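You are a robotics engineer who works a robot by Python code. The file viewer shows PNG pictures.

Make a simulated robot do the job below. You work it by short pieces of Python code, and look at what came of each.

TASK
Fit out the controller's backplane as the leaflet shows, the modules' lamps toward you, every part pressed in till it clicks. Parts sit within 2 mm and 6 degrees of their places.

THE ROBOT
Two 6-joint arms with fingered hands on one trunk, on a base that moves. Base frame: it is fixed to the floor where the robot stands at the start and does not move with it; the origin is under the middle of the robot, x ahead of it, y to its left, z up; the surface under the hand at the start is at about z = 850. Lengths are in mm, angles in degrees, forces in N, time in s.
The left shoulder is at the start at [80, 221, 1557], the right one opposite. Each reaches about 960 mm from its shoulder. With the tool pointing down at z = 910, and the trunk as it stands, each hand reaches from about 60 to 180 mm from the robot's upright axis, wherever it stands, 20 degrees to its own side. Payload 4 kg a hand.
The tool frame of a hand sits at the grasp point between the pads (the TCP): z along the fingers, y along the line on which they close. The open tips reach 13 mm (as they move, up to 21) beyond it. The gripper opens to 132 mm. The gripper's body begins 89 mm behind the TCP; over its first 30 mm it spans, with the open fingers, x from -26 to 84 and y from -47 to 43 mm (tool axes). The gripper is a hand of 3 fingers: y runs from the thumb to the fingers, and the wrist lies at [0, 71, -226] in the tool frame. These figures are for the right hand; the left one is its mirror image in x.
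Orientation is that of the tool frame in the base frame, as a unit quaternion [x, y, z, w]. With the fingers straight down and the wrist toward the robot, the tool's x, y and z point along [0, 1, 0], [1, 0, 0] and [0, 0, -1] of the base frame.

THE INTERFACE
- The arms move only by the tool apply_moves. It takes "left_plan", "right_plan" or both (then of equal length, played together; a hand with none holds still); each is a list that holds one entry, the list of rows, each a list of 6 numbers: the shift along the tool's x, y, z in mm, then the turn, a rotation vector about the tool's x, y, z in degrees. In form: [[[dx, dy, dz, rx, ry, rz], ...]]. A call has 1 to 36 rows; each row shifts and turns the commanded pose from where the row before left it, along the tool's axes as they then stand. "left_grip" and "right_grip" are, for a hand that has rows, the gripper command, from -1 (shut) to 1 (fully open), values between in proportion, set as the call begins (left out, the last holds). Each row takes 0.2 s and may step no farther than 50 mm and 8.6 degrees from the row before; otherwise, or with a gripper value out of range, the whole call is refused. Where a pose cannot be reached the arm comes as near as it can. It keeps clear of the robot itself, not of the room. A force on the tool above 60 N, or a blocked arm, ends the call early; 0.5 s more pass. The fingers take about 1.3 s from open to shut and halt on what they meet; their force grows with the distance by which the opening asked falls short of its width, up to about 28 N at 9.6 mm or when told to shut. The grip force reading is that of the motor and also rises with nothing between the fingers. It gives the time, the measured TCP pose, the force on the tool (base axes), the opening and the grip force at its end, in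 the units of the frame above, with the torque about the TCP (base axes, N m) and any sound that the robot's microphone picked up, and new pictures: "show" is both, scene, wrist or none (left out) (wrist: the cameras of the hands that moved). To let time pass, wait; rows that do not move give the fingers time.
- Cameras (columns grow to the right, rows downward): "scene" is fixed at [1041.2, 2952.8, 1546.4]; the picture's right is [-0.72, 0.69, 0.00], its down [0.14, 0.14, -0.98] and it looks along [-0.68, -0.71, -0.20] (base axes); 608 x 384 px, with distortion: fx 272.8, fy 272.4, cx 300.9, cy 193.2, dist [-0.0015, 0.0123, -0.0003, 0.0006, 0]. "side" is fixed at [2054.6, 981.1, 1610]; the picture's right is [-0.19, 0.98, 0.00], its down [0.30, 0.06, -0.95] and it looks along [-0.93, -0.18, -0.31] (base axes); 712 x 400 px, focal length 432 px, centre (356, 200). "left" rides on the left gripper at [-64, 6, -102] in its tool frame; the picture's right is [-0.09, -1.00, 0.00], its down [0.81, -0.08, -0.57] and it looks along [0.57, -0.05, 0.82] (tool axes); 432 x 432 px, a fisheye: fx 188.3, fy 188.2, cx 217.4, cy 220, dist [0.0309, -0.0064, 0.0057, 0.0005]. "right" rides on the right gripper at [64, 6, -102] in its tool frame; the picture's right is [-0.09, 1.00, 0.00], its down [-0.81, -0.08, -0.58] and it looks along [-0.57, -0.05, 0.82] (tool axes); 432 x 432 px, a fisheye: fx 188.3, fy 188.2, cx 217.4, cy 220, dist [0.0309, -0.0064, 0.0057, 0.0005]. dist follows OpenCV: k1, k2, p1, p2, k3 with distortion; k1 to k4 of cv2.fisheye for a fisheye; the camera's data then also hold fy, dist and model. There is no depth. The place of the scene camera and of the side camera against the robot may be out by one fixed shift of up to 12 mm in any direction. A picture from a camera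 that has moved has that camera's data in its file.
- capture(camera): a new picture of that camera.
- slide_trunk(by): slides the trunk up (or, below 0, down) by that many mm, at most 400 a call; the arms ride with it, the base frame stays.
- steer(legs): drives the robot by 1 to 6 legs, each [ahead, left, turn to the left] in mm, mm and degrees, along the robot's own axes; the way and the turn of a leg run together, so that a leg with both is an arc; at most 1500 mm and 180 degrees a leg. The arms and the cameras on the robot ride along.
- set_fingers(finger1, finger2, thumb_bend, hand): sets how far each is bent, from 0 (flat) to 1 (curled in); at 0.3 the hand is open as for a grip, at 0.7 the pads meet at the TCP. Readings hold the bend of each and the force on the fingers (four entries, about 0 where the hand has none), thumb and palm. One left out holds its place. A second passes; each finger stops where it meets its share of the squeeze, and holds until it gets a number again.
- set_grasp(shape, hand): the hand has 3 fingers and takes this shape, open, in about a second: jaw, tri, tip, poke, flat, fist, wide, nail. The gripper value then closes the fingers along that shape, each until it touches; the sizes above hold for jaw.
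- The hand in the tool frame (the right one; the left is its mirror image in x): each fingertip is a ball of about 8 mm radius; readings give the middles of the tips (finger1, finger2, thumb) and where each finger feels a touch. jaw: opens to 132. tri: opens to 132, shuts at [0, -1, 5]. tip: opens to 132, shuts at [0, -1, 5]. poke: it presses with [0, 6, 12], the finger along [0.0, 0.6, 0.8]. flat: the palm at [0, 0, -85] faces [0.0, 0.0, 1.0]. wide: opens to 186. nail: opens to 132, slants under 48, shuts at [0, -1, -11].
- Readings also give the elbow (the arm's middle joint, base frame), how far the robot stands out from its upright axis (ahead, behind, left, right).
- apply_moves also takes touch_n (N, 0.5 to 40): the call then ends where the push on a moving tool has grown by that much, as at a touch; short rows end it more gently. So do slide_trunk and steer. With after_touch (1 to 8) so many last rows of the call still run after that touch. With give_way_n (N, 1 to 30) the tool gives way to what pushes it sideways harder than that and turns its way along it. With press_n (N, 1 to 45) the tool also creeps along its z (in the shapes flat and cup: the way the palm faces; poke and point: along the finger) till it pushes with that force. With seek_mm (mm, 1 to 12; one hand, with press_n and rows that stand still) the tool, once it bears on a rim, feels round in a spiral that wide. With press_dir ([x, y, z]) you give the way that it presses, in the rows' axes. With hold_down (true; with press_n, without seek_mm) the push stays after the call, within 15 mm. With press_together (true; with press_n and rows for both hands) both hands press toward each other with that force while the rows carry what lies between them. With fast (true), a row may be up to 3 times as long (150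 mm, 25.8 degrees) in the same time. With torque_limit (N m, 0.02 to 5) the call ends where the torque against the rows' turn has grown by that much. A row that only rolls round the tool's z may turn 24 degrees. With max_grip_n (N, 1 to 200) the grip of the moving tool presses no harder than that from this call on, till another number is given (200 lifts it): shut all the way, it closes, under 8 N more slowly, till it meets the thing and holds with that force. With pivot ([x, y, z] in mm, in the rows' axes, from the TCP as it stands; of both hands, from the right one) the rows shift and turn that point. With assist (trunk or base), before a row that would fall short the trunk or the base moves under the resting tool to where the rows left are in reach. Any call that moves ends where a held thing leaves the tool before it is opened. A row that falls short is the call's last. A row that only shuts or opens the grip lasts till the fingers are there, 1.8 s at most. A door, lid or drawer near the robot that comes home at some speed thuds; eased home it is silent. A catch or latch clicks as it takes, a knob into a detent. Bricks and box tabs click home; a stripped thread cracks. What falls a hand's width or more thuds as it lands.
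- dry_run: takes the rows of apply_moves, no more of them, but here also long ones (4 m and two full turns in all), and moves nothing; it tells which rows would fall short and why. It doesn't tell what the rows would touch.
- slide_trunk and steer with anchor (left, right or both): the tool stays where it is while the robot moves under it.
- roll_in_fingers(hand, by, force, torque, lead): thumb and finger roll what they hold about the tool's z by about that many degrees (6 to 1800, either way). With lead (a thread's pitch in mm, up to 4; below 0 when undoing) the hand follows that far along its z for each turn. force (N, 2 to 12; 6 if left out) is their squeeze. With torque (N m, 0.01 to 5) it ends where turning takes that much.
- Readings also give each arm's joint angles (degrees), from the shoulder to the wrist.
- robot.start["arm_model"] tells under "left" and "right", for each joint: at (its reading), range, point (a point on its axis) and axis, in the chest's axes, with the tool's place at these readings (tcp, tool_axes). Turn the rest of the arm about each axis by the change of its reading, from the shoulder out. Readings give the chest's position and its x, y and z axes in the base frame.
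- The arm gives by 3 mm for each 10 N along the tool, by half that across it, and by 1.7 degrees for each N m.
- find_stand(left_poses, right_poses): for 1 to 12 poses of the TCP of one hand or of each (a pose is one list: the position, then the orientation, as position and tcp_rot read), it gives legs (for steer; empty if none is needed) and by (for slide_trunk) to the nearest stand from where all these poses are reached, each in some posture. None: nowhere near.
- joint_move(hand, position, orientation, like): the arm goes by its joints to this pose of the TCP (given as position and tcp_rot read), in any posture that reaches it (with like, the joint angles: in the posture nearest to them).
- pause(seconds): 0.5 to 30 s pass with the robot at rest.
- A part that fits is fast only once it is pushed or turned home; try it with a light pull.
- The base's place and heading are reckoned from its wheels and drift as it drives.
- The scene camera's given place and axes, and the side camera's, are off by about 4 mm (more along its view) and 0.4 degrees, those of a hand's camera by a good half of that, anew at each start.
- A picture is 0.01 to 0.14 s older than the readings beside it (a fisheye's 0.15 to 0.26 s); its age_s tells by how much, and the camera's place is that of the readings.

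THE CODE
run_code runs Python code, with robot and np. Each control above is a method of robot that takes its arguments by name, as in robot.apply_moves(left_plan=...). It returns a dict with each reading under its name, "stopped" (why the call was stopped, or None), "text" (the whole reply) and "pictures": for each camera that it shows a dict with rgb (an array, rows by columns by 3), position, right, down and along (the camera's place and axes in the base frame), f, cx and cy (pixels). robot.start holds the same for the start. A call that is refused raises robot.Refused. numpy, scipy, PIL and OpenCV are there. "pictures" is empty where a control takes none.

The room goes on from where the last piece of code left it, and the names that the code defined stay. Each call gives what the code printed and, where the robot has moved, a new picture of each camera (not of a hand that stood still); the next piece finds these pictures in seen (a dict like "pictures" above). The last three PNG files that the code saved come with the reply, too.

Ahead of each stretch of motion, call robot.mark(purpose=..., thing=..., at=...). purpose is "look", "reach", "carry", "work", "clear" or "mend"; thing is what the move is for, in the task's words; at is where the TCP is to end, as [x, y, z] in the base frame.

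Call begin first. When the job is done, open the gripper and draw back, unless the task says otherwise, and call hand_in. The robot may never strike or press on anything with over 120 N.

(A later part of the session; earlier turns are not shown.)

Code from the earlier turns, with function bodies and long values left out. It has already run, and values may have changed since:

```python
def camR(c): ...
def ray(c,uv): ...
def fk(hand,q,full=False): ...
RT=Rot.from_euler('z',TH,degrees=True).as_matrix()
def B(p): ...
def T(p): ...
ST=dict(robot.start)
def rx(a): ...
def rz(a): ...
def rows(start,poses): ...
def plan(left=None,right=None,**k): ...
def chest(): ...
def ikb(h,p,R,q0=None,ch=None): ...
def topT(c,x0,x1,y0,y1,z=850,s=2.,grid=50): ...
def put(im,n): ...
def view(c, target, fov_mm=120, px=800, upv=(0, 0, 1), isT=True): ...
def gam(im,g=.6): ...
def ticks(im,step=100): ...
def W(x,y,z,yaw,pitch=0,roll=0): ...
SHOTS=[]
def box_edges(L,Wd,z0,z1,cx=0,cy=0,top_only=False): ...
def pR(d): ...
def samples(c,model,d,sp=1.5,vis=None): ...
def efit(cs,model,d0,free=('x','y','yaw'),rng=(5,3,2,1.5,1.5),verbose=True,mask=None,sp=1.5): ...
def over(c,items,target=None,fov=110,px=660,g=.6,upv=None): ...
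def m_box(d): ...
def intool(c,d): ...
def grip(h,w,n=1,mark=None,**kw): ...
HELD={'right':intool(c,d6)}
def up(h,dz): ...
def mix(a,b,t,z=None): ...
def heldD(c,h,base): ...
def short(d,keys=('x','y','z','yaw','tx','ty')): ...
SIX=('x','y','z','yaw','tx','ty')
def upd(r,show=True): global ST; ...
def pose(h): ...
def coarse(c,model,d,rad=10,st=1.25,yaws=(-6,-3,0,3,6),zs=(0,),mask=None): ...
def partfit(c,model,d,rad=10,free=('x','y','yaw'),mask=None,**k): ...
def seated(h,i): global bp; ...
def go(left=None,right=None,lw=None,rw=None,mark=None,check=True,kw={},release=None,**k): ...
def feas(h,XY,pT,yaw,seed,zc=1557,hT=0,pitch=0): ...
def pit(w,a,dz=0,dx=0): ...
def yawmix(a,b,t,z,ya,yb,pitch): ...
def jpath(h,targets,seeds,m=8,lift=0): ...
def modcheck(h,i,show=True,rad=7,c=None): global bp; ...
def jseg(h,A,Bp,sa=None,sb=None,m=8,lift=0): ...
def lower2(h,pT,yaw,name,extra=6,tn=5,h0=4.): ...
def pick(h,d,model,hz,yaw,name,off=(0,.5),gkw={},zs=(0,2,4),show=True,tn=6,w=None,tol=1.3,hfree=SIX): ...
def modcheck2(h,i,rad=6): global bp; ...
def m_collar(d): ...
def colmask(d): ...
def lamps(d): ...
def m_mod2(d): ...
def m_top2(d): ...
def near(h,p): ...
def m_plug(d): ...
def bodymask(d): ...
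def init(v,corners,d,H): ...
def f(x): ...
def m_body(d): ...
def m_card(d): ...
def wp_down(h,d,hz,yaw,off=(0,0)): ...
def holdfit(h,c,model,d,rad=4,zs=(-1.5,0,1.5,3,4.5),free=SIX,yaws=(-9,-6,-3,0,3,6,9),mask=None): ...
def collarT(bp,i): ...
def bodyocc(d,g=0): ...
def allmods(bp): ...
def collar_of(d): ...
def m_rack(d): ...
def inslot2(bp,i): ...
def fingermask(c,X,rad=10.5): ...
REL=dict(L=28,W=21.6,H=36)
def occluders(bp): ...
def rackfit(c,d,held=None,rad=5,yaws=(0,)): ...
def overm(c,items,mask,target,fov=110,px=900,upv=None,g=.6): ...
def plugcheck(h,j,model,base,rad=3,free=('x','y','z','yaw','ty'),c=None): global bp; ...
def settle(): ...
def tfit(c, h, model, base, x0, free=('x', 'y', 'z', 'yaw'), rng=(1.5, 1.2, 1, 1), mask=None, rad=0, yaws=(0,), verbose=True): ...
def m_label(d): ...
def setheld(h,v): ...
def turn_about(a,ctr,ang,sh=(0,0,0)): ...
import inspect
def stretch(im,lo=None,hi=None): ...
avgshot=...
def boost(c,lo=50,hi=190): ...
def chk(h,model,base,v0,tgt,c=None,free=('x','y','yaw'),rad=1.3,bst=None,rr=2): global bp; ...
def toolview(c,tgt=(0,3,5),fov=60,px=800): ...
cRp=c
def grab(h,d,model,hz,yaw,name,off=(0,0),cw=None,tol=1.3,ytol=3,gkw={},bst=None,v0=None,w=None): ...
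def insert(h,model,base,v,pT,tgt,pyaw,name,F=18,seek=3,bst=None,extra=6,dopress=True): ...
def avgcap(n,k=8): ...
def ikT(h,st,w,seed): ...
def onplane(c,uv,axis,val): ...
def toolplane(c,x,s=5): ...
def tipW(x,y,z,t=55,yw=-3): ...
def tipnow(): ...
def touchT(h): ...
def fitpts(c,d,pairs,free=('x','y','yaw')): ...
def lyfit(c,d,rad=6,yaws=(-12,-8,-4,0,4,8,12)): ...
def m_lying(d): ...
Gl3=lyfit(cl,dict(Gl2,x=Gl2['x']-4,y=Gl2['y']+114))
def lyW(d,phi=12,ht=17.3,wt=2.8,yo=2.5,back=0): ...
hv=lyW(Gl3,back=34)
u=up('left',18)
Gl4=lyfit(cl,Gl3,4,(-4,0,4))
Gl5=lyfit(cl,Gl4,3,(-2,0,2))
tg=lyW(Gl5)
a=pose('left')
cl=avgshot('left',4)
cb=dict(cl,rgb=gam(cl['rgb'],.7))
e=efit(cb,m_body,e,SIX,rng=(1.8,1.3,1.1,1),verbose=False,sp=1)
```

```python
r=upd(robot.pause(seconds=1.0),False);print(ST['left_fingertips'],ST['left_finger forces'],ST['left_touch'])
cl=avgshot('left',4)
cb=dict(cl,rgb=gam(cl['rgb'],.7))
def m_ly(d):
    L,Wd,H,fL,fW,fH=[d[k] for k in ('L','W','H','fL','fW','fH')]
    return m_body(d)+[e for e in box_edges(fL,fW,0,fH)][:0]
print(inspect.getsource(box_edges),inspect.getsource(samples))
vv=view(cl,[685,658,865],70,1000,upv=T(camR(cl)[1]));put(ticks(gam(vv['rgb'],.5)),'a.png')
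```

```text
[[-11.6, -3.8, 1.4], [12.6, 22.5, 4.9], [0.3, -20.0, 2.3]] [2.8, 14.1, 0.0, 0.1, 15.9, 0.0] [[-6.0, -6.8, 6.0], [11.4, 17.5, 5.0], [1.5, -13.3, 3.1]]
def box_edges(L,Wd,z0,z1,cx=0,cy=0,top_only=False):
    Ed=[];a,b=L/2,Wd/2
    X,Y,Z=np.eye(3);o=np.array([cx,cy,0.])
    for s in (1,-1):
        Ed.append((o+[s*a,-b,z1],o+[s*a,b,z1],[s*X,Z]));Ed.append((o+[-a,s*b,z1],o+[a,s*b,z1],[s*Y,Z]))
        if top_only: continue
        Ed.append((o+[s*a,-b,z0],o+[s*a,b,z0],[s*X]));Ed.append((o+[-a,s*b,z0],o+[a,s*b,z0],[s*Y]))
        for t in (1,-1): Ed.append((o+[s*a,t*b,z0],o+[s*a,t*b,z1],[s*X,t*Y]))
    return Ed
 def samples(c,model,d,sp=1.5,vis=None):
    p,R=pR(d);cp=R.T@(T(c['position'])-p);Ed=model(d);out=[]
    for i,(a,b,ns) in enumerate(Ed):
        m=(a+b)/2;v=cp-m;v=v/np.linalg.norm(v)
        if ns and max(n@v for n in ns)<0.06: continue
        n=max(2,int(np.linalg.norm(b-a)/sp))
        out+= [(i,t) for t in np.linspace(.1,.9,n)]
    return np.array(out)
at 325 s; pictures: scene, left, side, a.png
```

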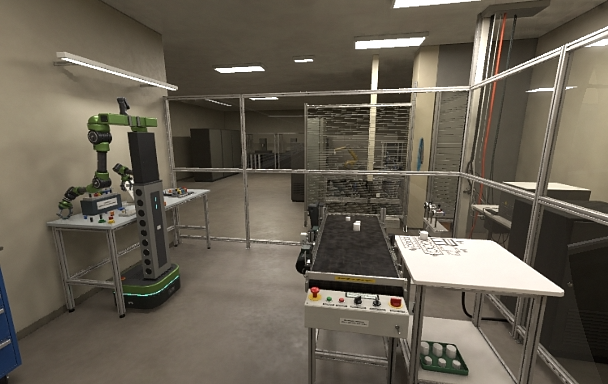

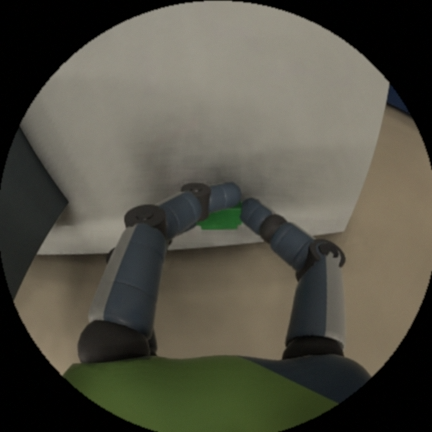

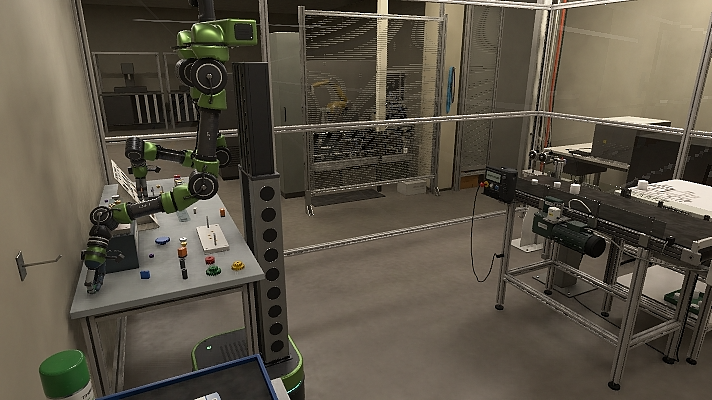

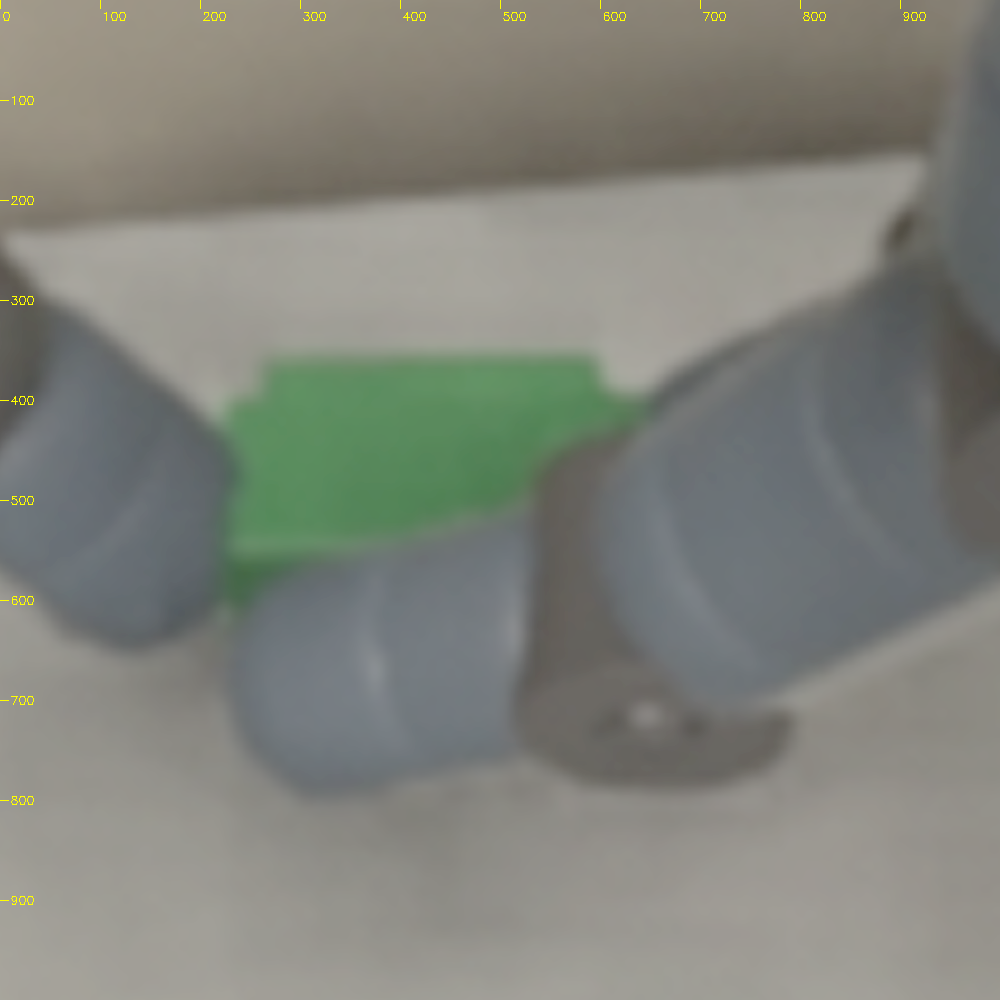

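```python
pairs=[((13,-6,0),(264,358)),((-13,-6,0),(598,355)),((15.6,-8.65,7.2),(227,400)),((-15.6,-8.65,7.2),(648,394)),((14.5,-8.65,22.4),(228,553))]
e=fitpts(vv,dict(Gl5,z=860.2),pairs,('x','y','yaw'))
e2=fitpts(vv,e,pairs,('x','y','yaw','tx'))
HELD['left']=intool(cl,e);print(HELD['left'])
put(over(cl,[(m_plug,e)],target=[685,658,865],fov=70,px=800,g=.45),'a.png')
cr=avgshot('right',6)
R4=partfit(cr,m_box,dict(REL,x=697,y=187,z=850,yaw=-45),3,yaws=(-6,-3,0,3,6))
R4b=efit(cr,m_box,R4,('x','y','yaw','L','W','H'),rng=(1.3,1,1),sp=1)
put(over(cr,[(m_box,R4b)],fov=90,upv=(0,0,1)),'b.png')
cRp2=[s for s in SHOTS if abs(T(s['tool'][0])[0]-205)<3 and abs(s['tool'][0][2]-872)<3][0]
R2=partfit(cRp,m_box,dict(REL,x=153,y=68,z=850,yaw=88),8,yaws=(-4,0,4))
R2=efit([cRp,cRp2],m_box,R2,('x','y','yaw','L','W','H'),rng=(2,1.3,1,1),sp=1)
put(np.hstack([over(cRp,[(m_box,R2)],fov=70,upv=(0,0,1)),over(cRp2,[(m_box,R2)],fov=70,upv=(0,0,1))]),'c.png')
```

```text
{'x': 699.58, 'y': 659.98, 'z': 860.2, 'yaw': 82.12, 'tx': -90.0, 'ty': 0.0} [-4.  1.  8. -2. -9. -2.  9. -5. -3.  3.]
{'x': 699.62, 'y': 659.97, 'z': 860.2, 'yaw': 82.09, 'tx': -90.13, 'ty': 0.0} [-4.  1.  8. -2. -9. -2.  9. -5. -3.  3.]
(array([16.43, -1.52,  9.84]), array([[-0.14, -0.2 , -0.97],
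       [-0.99,  0.  ,  0.14],
       [-0.03,  0.98, -0.2 ]]))
fit {'x': 696.71, 'y': 187.03, 'z': 850.0, 'yaw': -49.95}
{'L': 26.58, 'W': 19.96, 'H': 37.83, 'x': 695.35, 'y': 187.29, 'z': 850.0, 'yaw': -49.24} n 214 med 0.14
fit {'x': 152.55, 'y': 67.17, 'z': 850.0, 'yaw': 84.04}
{'L': 26.92, 'W': 21.1, 'H': 38.74, 'x': 152.38, 'y': 66.4, 'z': 850.0, 'yaw': 84.45} n 335 med 0.18
at 325 s; pictures: a.png, b.png, c.png
```

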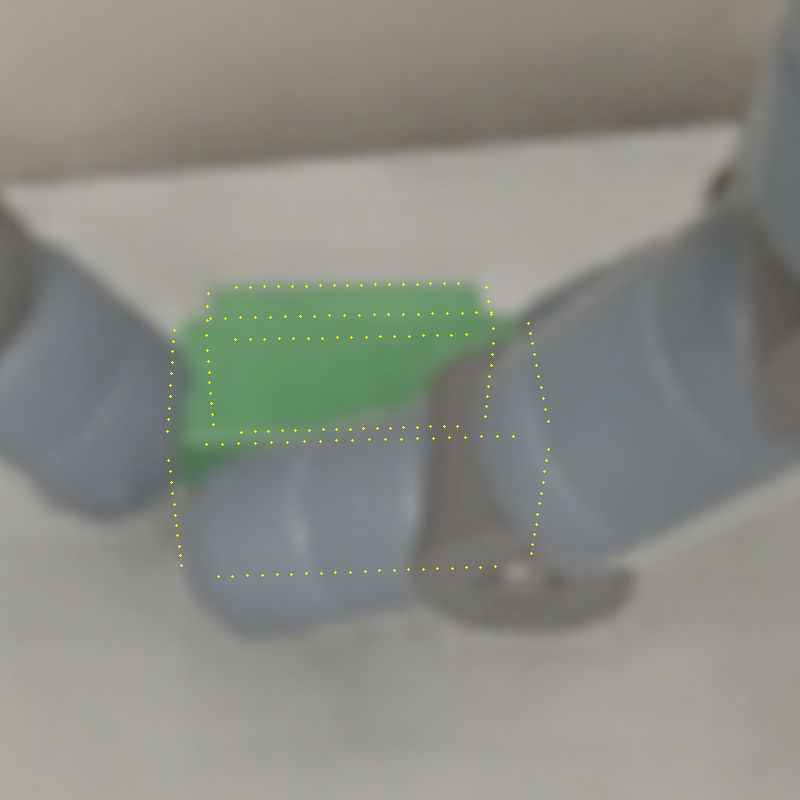

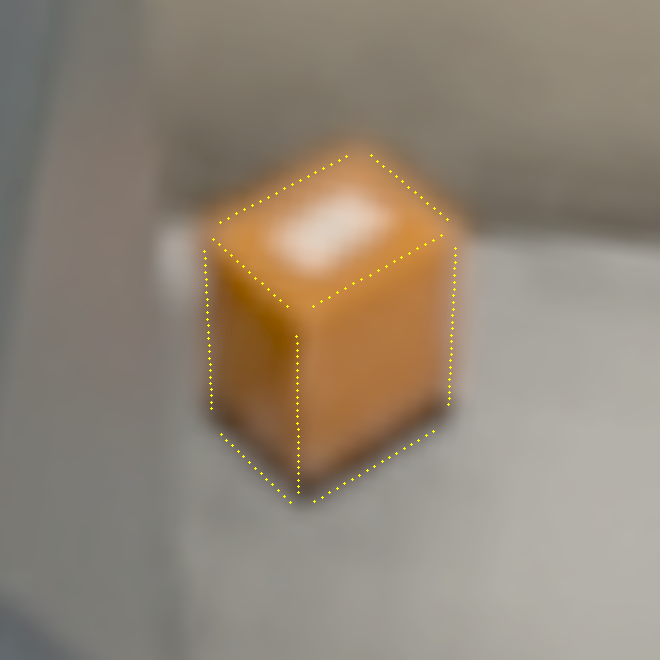

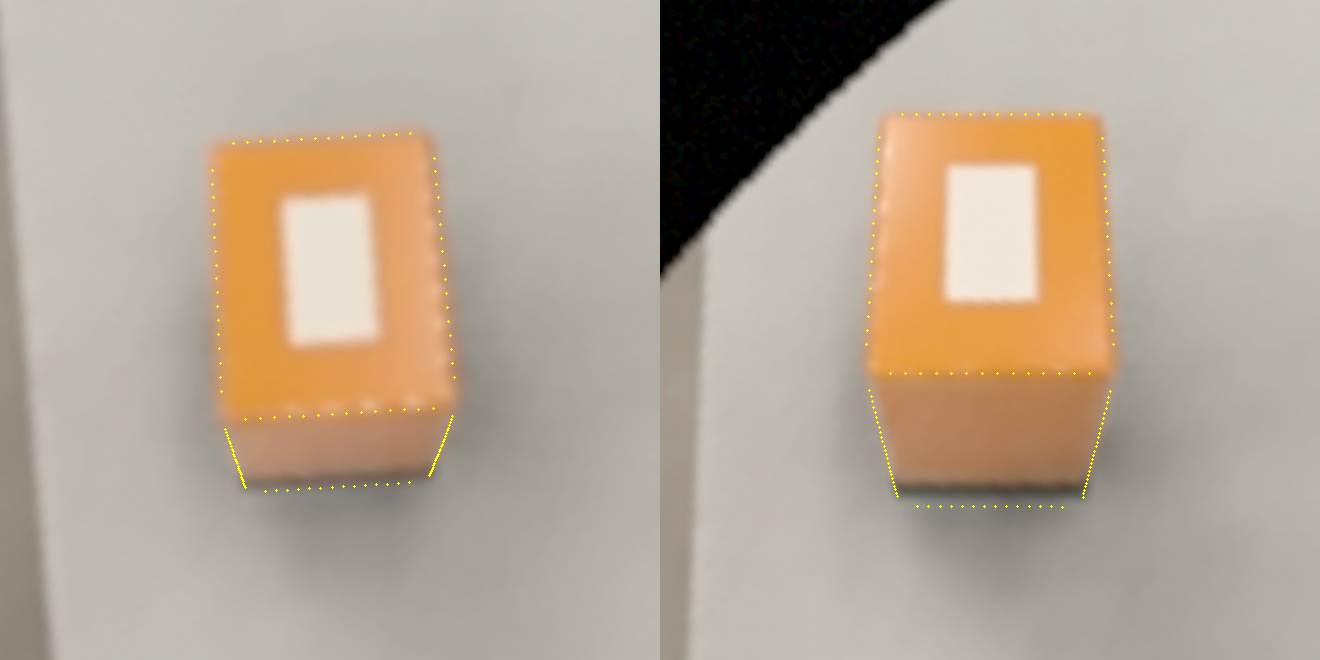

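```python
REL=dict(L=27.4,W=21.2,H=38)
R4=dict(REL,x=696.2,y=187.1,z=850,yaw=-49.6)
def relW(d,psi,hz,xo,yo=0,pitch=0):
    R=W(0,0,0,psi,pitch)[1];q=B([d['x'],d['y'],850+hz]);return (q-R@np.array([xo,yo,4.5]),R)
tgR=relW(R4,104,29,3.5,1.5,-4);t=T(tgR[0]);print(t)
Rw=[W(520,185,1085,90,10),W(600,195,1098,96,12),W(695,t[1]+2,1090,103,9),W(t[0]+2,t[1],1010,104,1),W(t[0]+3,t[1],965,104,-3)]
Lw=[up('left',40),W(600,660,975,-98,8),W(470,640,1010,-90,0)]
pl=plan(left=Lw,right=Rw+[tgR],step=30);print(len(pl['left_plan'][0]),robot.dry_run(**pl)['text'])
for w in Rw+[tgR]:
    q,e=ikb('right',*w);c_,C_=chest();pts=fk('right',q,True)[2];print(q.round(),int(e),T(c_+C_@pts[3]).round(),T(c_+C_@pts[5]).round())
put(gam(view(cr,[600,230,1020],260,900)['rgb']),'a.png')
```

```text
[700.26 186.49 883.23]
16 every row is in reach
left fingertips at the last pose, as now bent (base frame): [[790.0, 20.0, 1008.0], [784.0, -15.0, 1004.0], [810.0, 20.0, 1007.0]]
right fingertips at the last pose, as now bent (base frame): [[580.0, -415.0, 880.0], [599.0, -429.0, 878.0], [547.0, -475.0, 879.0]]
[ -10.  -17.    0.  134.  -44. -109.  -94.] 0 [ 163.  197. 1188.] [ 481.  256. 1307.]
[  -9.   -6.    0.  126.  -44. -106.  -99.] 0 [ 235.  210. 1181.] [ 546.  265. 1317.]
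[  -6.    7.    0.  109.  -41.  -99. -107.] 0 [ 323.  220. 1191.] [ 644.  257. 1310.]
[  -5.   10.    0.   93.  -40.  -94. -104.] 0 [ 341.  221. 1196.] [ 681.  255. 1235.]
[  -5.   13.    0.   82.  -39.  -91. -101.] 0 [ 355.  222. 1200.] [ 698.  255. 1191.]
[ -5.  15.   0.  65. -40. -80. -93.] 0 [ 370.  223. 1206.] [ 699.  255. 1110.]
at 325 s; pictures: scene, side, a.png
```

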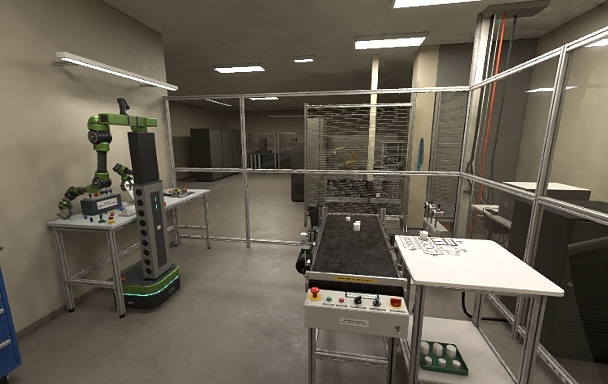

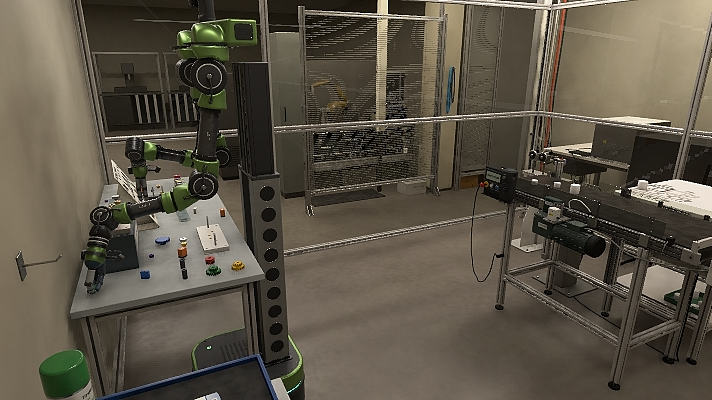

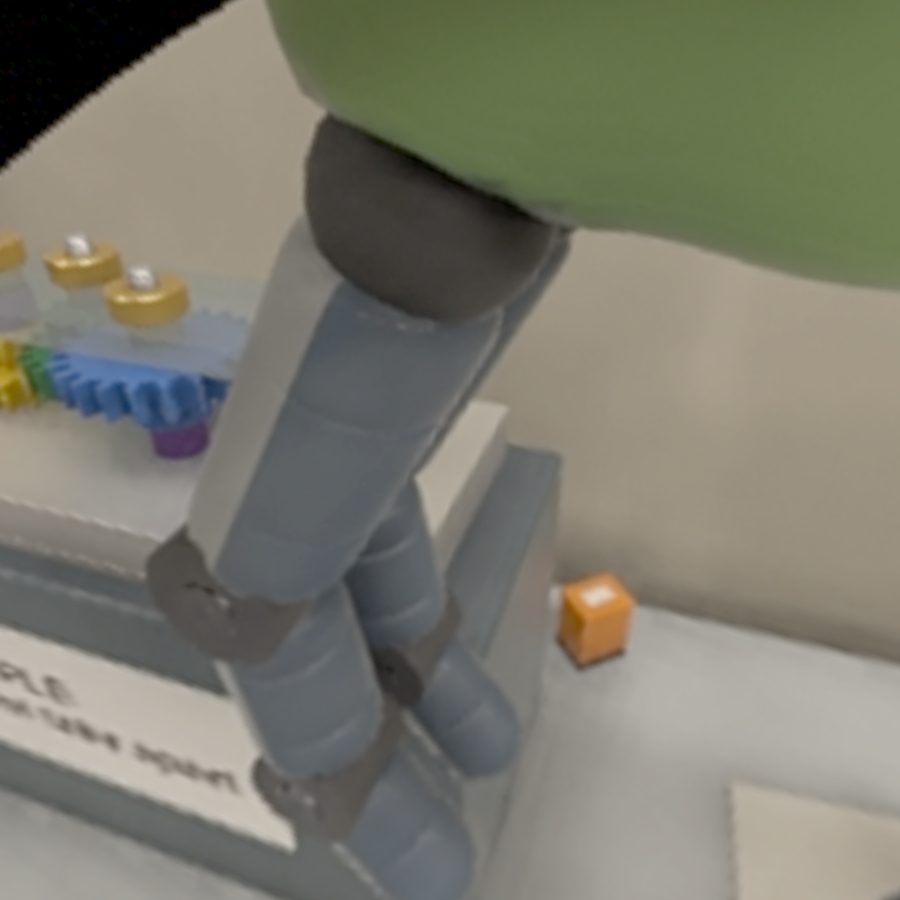

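```python
vv=view(cr,[600,230,1020],260,900)
def atX(c,uv,X):
    d=T(ray(c,np.array([uv],float))[0]);o=T(c['position']);return o+d*(X-o[0])/d[0]
print(atX(vv,(141,270),590),atX(vv,(78,238),605),atX(vv,(505,407),650),atX(vv,(560,455),661))
Rw=[W(515,183,1090,90,10),W(600,193,1105,96,12),W(690,t[1]+2,1098,103,9),W(t[0]+2,t[1],1025,104,2)]
r=go(left=Lw,right=Rw,rw=44,mark=('reach','orange relay'),step=25)
settle();cr=avgshot('right',4);print(ST['left_fingertips'],ST['left_finger forces'])
R4=partfit(cr,m_box,R4,5,yaws=(-4,0,4))
put(over(cr,[(m_box,R4)],fov=130,px=800),'a.png')
put(gam(topT(cr,520,800,60,340,z=989.5,s=3)),'b.png')
```

```text
[ 590.    315.74 1067.36] [ 605.    349.83 1068.75] [ 650.    226.17 1008.15] [661.   206.84 985.1 ]
t 328.1 stopped None
left T [ 469.32  640.87 1011.6 ] yaw -89.9 z [ 0. -0. -1.] F [-0.46  1.22 -1.6 ] tq [ 0.   -0.01 -0.01] w 19.5 g 27.9
right T [ 703.47  186.96 1026.4 ] yaw 104.0 z [ 0.04 -0.   -1.  ] F [-0.42  0.44 -0.5 ] tq [ 0.01 -0.01 -0.02] w 44.0 g 0.0
[[-11.9, -4.7, 1.1], [12.6, 22.5, 4.9], [0.0, -18.6, 2.1]] [4.1, 21.3, 0.0, 0.0, 22.3, 0.0]
fit {'x': 696.94, 'y': 189.66, 'z': 850.0, 'yaw': -49.25}
at 329 s; pictures: scene, right, left, side, a.png, b.png
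```

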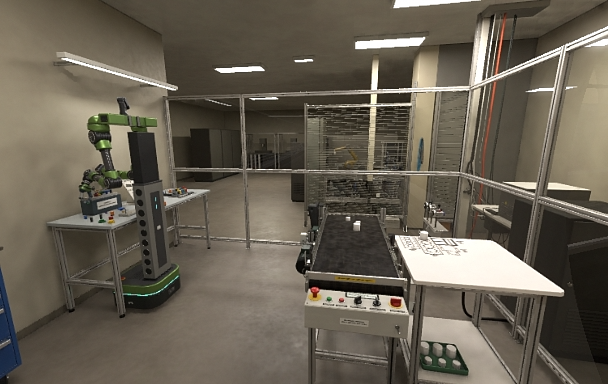

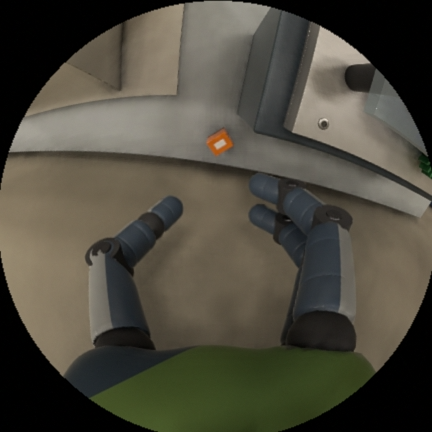

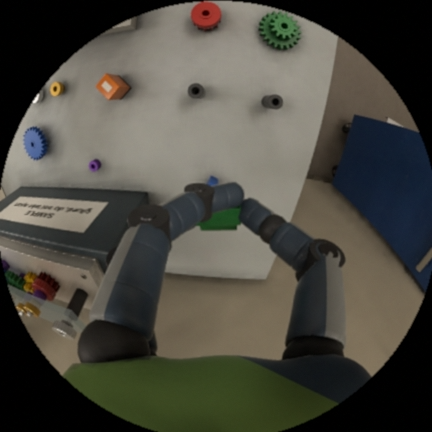

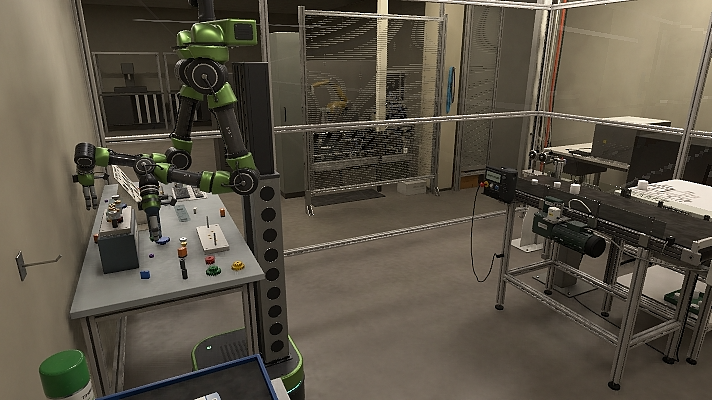

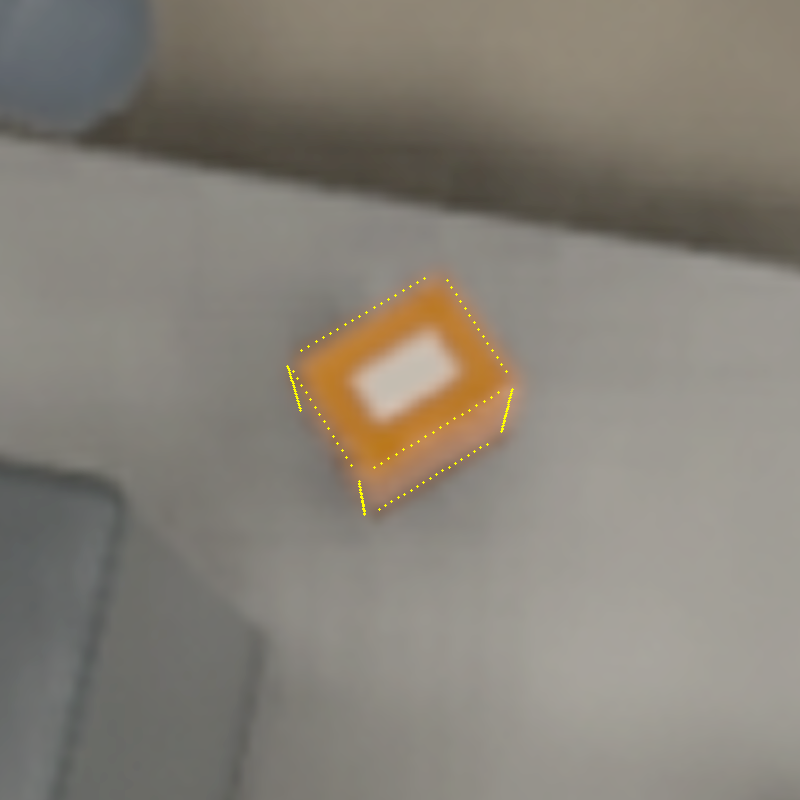

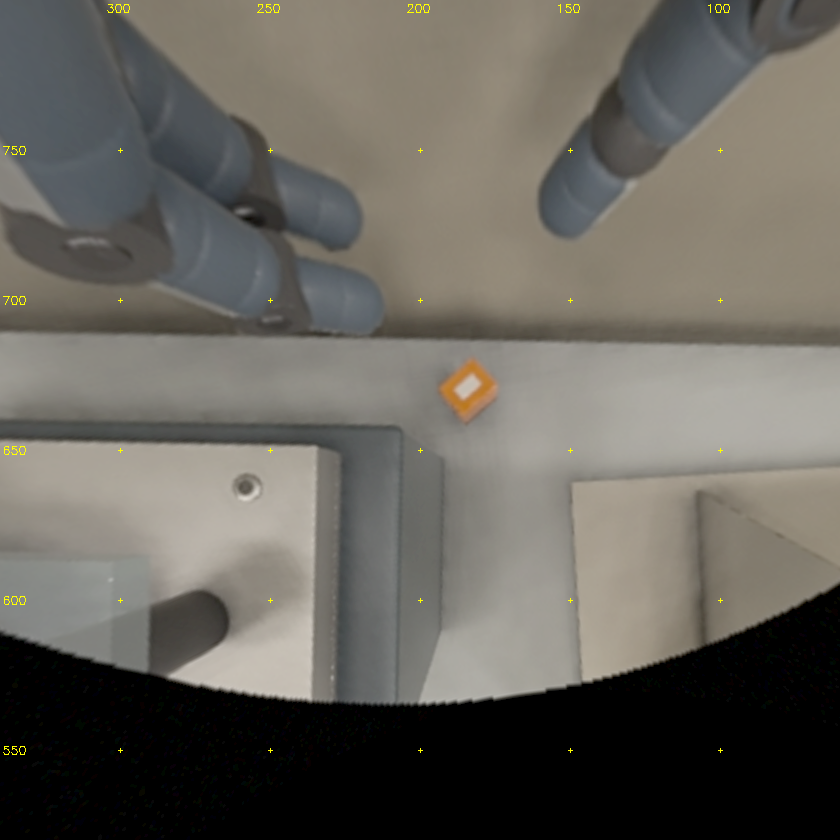

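```python
tgR=relW(R4,107,29,3.5,1.5,-3);t=T(tgR[0]);print(t)
r=go(right=[W(t[0]+3,t[1],975,106,-2),W(t[0]+1.5,t[1],913,107,-3)],mark=('reach','orange relay'),step=12,kw=dict(touch_n=3))
settle();cr=avgshot('right',4)
R4=partfit(cr,m_box,R4,4,yaws=(-3,0,3));print(intool(cr,R4)[0])
put(over(cr,[(m_box,R4)],fov=130,px=800),'a.png')
put(gam(view(avgcap('side',4),[680,200,1000],450,800)['rgb'],.6),'b.png')
```

```text
[700.95 189.25 883.3 ]
t 333.8 stopped None
left T [ 469.68  640.85 1011.7 ] yaw -89.9 z [ 0. -0. -1.] F [ 0.38 -0.16 -1.3 ] tq [-0.01 -0.02  0.02] w 18.9 g 28.0
right T [701.55 189.9  913.4 ] yaw 107.0 z [-0.06  0.   -1.  ] F [ 1.12  0.16 -0.8 ] tq [ 0.02  0.01 -0.03] w 44.0 g 0.0
fit {'x': 696.73, 'y': 189.54, 'z': 850.0, 'yaw': -49.67}
[ 0.42  0.01 63.61]
at 334 s; pictures: scene, right, side, a.png, b.png
```

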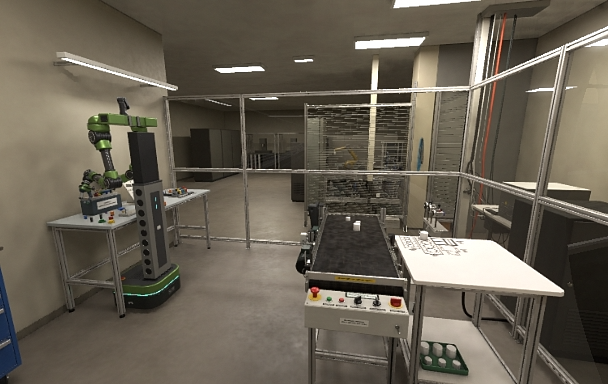

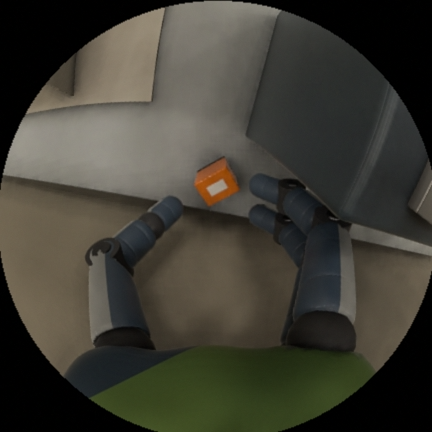

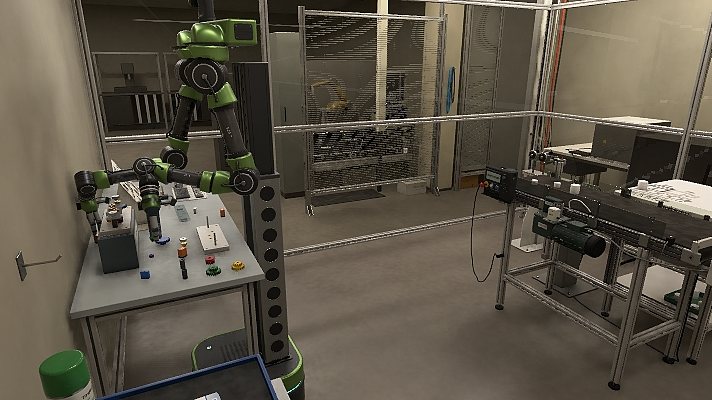

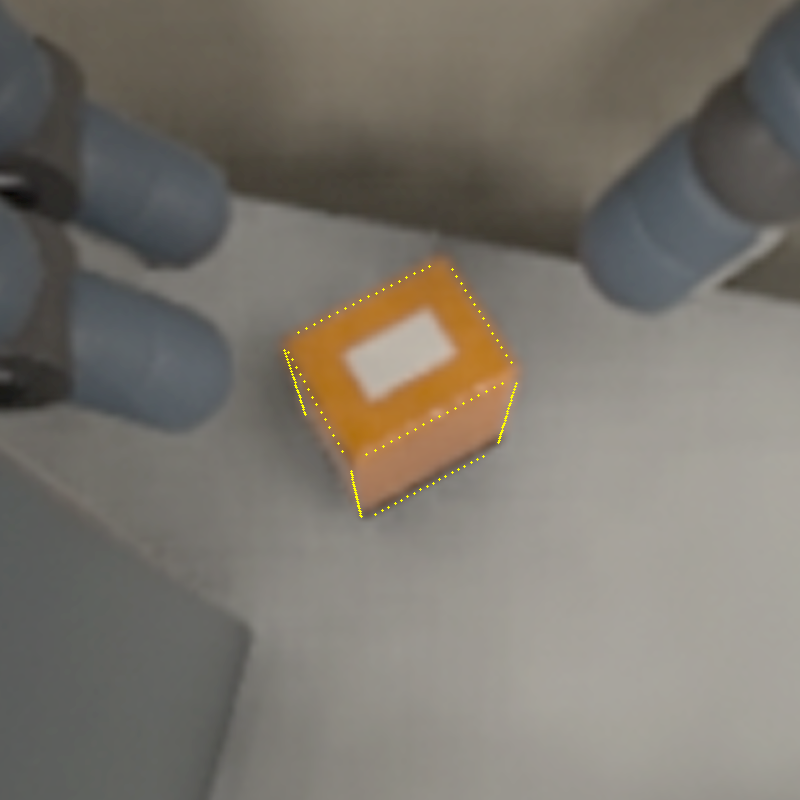

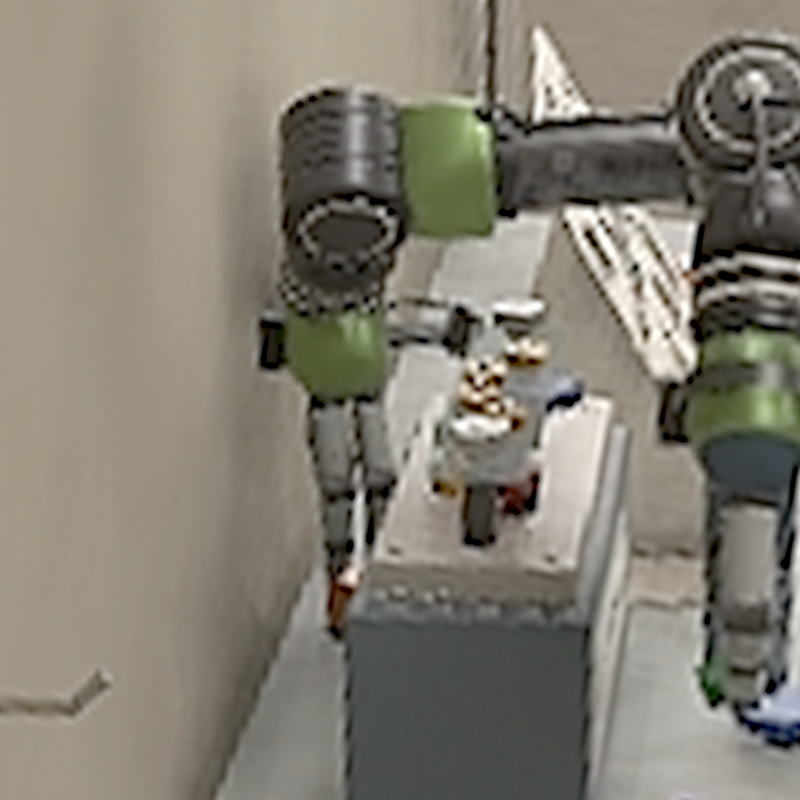

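```python
tgR=relW(R4,108,29,3.2,1.5,-3)
r=go(right=[tgR],mark=('reach','orange relay'),step=8,kw=dict(touch_n=3))
settle();cr=avgshot('right',4)
R4=partfit(cr,m_box,R4,3,yaws=(-2,0,2));o=intool(cr,dict(R4,z=879))[0];print(o)
if not r['stopped'] and abs(o[0]-3.2)<2 and abs(o[1]-1.5)<3.5:
    r=grip('right',None,mark=('reach','orange relay'))
    for _ in range(3):
        r=upd(robot.pause(seconds=.7),False);print(ST['right_fingertips'],ST['right_finger forces'])
        if ST['right_finger forces'][4]>14: break
    cr=avgshot('right',4);print(ST['right_touch'])
    e=holdfit('right',cr,m_box,R4,rad=5,zs=(0,2),yaws=(-18,-15,-12,-9,-6,-3,0,3,6),free=('x','y','z','yaw'))
    e2=efit(cr,m_box,e,SIX,rng=(1.3,1,1),sp=1)
    put(over(cr,[(m_box,e)],fov=90,px=800),'a.png')
```

```text
t 336.1 stopped None
left T [ 469.62  640.77 1011.7 ] yaw -89.9 z [ 0. -0. -1.] F [ 0.44  0.42 -0.2 ] tq [ 0.   -0.01 -0.01] w 18.9 g 26.9
right T [701.77 188.86 883.1 ] yaw 108.0 z [-0.04  0.   -1.  ] F [ 0.26 -0.32  0.6 ] tq [-0.03 -0.02  0.  ] w 44.0 g 0.0
fit {'x': 696.89, 'y': 189.78, 'z': 850.0, 'yaw': -49.52}
[4.09 2.01 4.76]
t 338.1 stopped None
left T [ 469.76  640.79 1011.6 ] yaw -89.9 z [ 0. -0. -1.] F [0.18 0.74 0.1 ] tq [0.02 0.01 0.01] w 18.8 g 27.8
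right T [701.83 188.94 883.1 ] yaw 108.0 z [-0.04  0.   -1.  ] F [-0.78 -0.04  1.3 ] tq [-0.01  0.02  0.02] w 21.6 g 0.0
[[12.6, 20.5, 5.4], [-11.8, 10.9, 5.4], [-0.4, -22.2, 4.1]] [0.2, 0.0, 0.0, 0.0, 0.1, 0.0] None
[[12.6, 20.5, 5.4], [-12.2, 1.8, 2.8], [0.2, -16.6, 3.0]] [7.1, 2.6, 0.0, 0.0, 8.9, 0.0]
[[12.6, 20.5, 5.4], [-12.3, 0.5, 2.8], [0.0, -16.5, 2.4]] [13.1, 5.1, 0.0, 0.0, 16.7, 0.1]
[[9.6, 15.8, 4.2], [-5.9, -0.5, 3.0], [2.3, -11.6, 3.5]]
right held {'x': 693.9, 'y': 189.31, 'z': 853.58, 'yaw': -51.14, 'tx': 0.0, 'ty': 0.0} [ 6.04  2.03 30.22]
{'tx': -0.23, 'ty': -3.64, 'L': 27.4, 'W': 21.2, 'H': 38.0, 'x': 695.43, 'y': 187.59, 'z': 853.25, 'yaw': -52.17} n 170 med 0.16
at 339 s; pictures: scene, right, side, a.png
```

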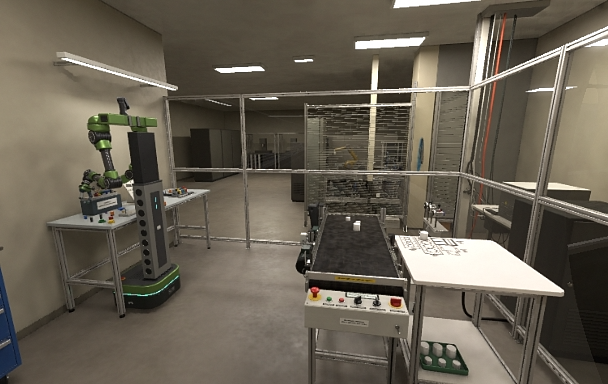

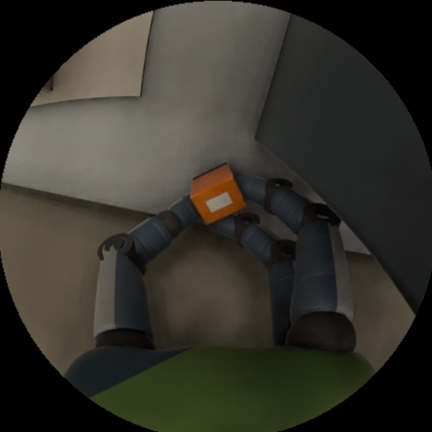

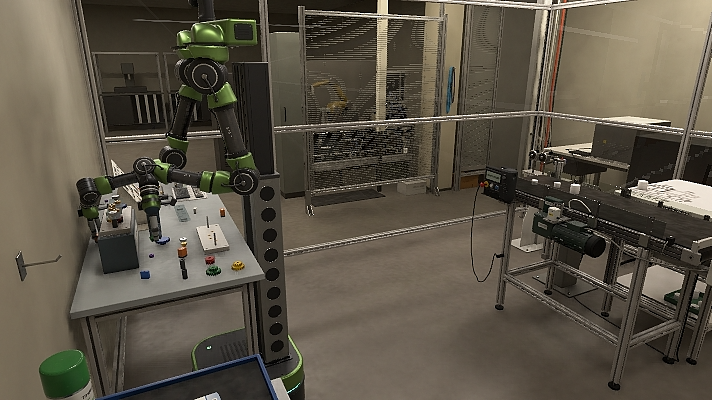

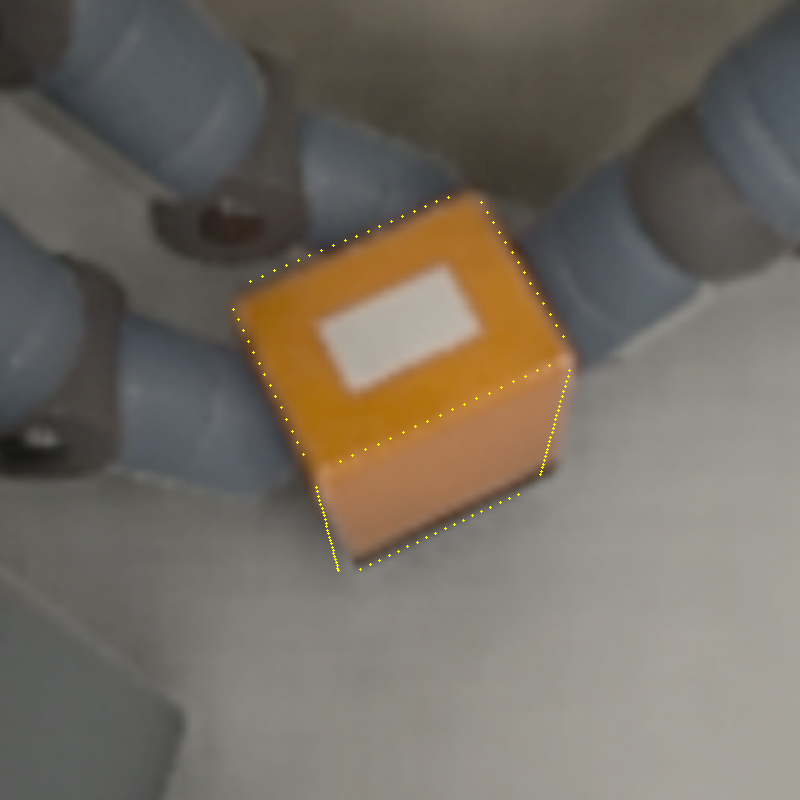

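```python
HELD['right']=intool(cr,e2);print(HELD['right'])
t=T(pose('right')[0])
r=go(right=[W(t[0]+2,t[1],930,107,-3),W(t[0]+3,t[1],985,105,-2),W(t[0]+2,t[1],1030,104,2),W(692,190,1105,103,9),W(600,190,1112,96,12),W(505,175,1090,90,8),W(485,160,1035,88,0)],mark=('carry','orange relay'),step=22)
settle();cr=avgshot('right',3);print(ST['right_fingertips'],ST['right_finger forces'])
h0=heldD(cr,'right',REL);e3=efit(cr,m_box,h0,SIX,rng=(1.5,1.2,1,1),sp=1);print(short(h0));HELD['right']=intool(cr,e3);print(HELD['right'])
put(over(cr,[(m_box,e3)],fov=90,px=800),'a.png')
```

```text
(array([ 5.11, -0.08, 30.48]), array([[-0.34, -0.94,  0.06],
       [-0.94,  0.34,  0.08],
       [-0.09, -0.03, -1.  ]]))
t 344.6 stopped None
left T [ 469.34  640.73 1011.8 ] yaw -89.9 z [ 0. -0. -1.] F [ 0.1 -0.7 -0.5] tq [-0.   -0.04 -0.02] w 17.9 g 27.7
right T [ 485.06  161.77 1032.9 ] yaw 88.2 z [-0.01 -0.   -1.  ] F [0.02 0.36 0.3 ] tq [-0.01  0.01  0.  ] w 15.6 g 28.2
[[12.6, 20.5, 5.4], [-12.2, -0.2, 3.6], [0.0, -16.5, 2.4]] [19.8, 5.9, 0.0, 0.1, 21.9, 0.0]
{'L': 27.4, 'W': 21.2, 'H': 38.0, 'x': 479.6, 'y': 161.75, 'z': 1000.38, 'yaw': -71.32, 'ty': -4.88, 'tx': -0.48} n 187 med 0.16
{'x': 479.69, 'y': 161.72, 'z': 1003.03, 'yaw': -72.26, 'tx': 0.99, 'ty': -5.57}
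(array([ 5.17, -0.03, 33.13]), array([[-0.35, -0.94,  0.03],
       [-0.93,  0.35,  0.08],
       [-0.08, -0.  , -1.  ]]))
at 345 s; pictures: scene, right, side, a.png
```

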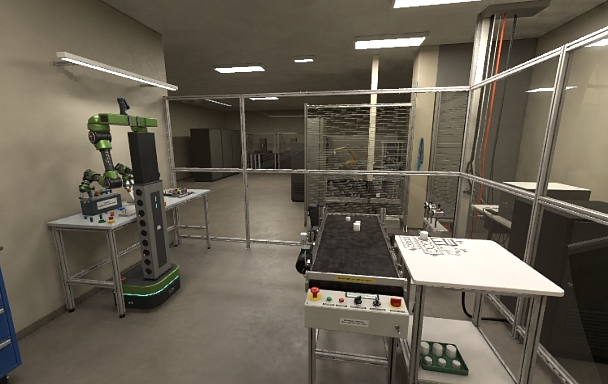

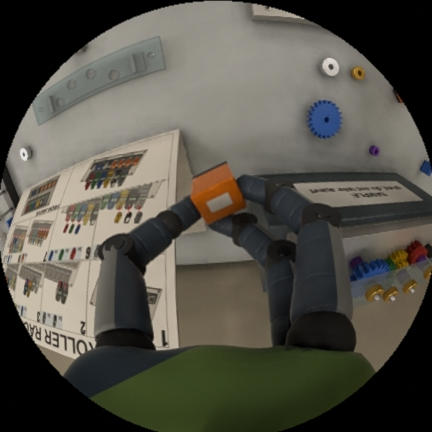

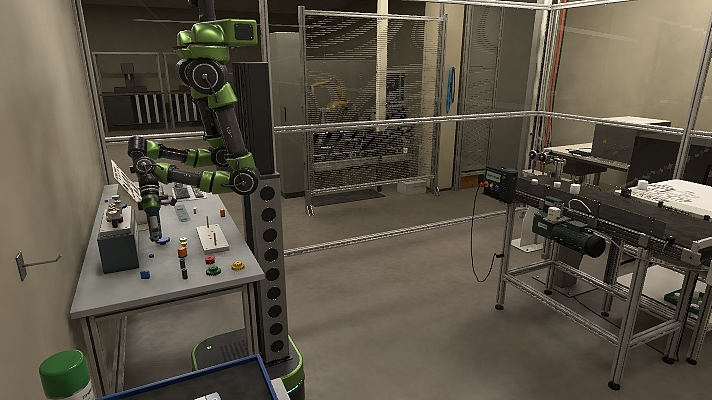

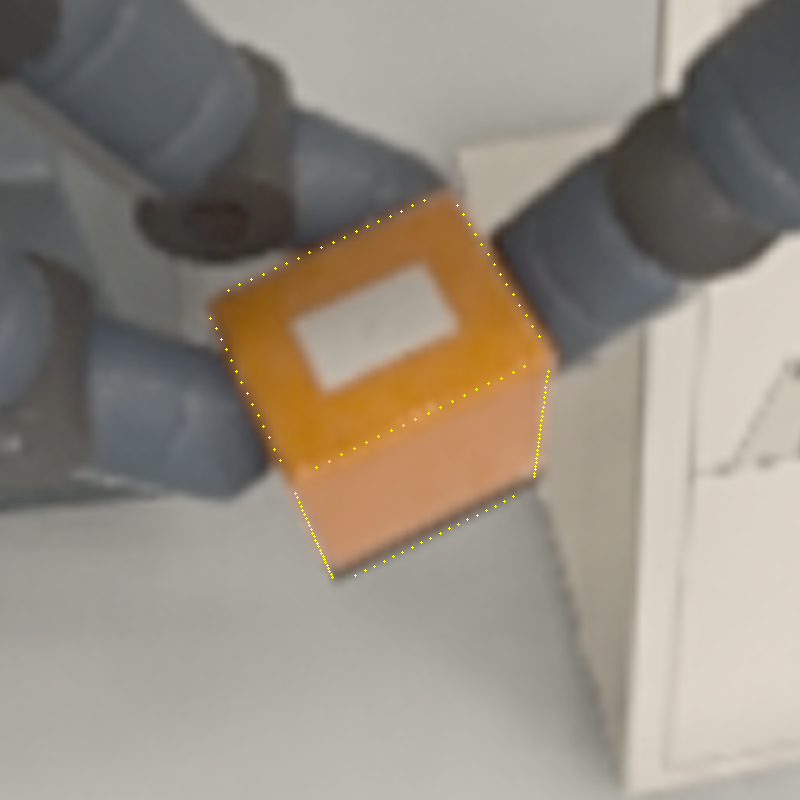

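```python
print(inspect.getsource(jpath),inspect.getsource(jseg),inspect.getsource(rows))
def standW(x,y,pyaw,delta=8,dz=0):
    ph,Rh=HELD['left'];Rp=rz(pyaw)@rx(-delta)   # part pose, leaning by delta
    R=RT@Rp@Rh.T;low=min((Rp@np.array([0,s*6,0]))[2] for s in (1,-1))
    return (B([x,y,850-low+dz])-R@ph,R)
for dl in (8,-8):
    w=standW(250,-250,205,dl);print(dl,T(w[1][:,2]),T(w[1][:,1]),T(w[0]),T(w[0]+w[1]@np.array([0,71,-226.])))
ql=np.array(ST['left_joint angles']);qr=np.array(ST['right_joint angles']);print(ql,qr)
```

```text
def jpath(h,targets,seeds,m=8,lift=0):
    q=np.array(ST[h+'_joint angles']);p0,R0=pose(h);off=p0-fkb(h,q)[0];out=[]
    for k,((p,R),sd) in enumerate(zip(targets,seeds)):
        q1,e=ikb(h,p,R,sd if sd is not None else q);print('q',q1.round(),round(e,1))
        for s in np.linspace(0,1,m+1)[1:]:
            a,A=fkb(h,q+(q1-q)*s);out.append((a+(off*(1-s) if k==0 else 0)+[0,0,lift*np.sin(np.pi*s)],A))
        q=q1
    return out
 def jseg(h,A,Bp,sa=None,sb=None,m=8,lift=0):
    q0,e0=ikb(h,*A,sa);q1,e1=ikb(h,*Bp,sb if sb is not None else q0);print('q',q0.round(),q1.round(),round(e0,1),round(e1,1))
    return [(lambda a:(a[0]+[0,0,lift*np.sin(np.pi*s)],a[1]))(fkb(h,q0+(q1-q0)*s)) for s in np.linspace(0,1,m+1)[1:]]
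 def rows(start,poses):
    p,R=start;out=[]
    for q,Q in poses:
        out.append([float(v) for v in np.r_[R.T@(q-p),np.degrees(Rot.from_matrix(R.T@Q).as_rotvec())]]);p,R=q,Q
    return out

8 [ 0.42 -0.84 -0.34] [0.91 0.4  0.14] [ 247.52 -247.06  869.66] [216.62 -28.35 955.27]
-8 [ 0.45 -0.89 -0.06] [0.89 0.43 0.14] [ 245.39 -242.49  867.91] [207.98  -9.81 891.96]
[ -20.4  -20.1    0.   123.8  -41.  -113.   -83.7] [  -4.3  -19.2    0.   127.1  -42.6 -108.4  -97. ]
at 345 s; pictures: none, as the robot has not moved
```

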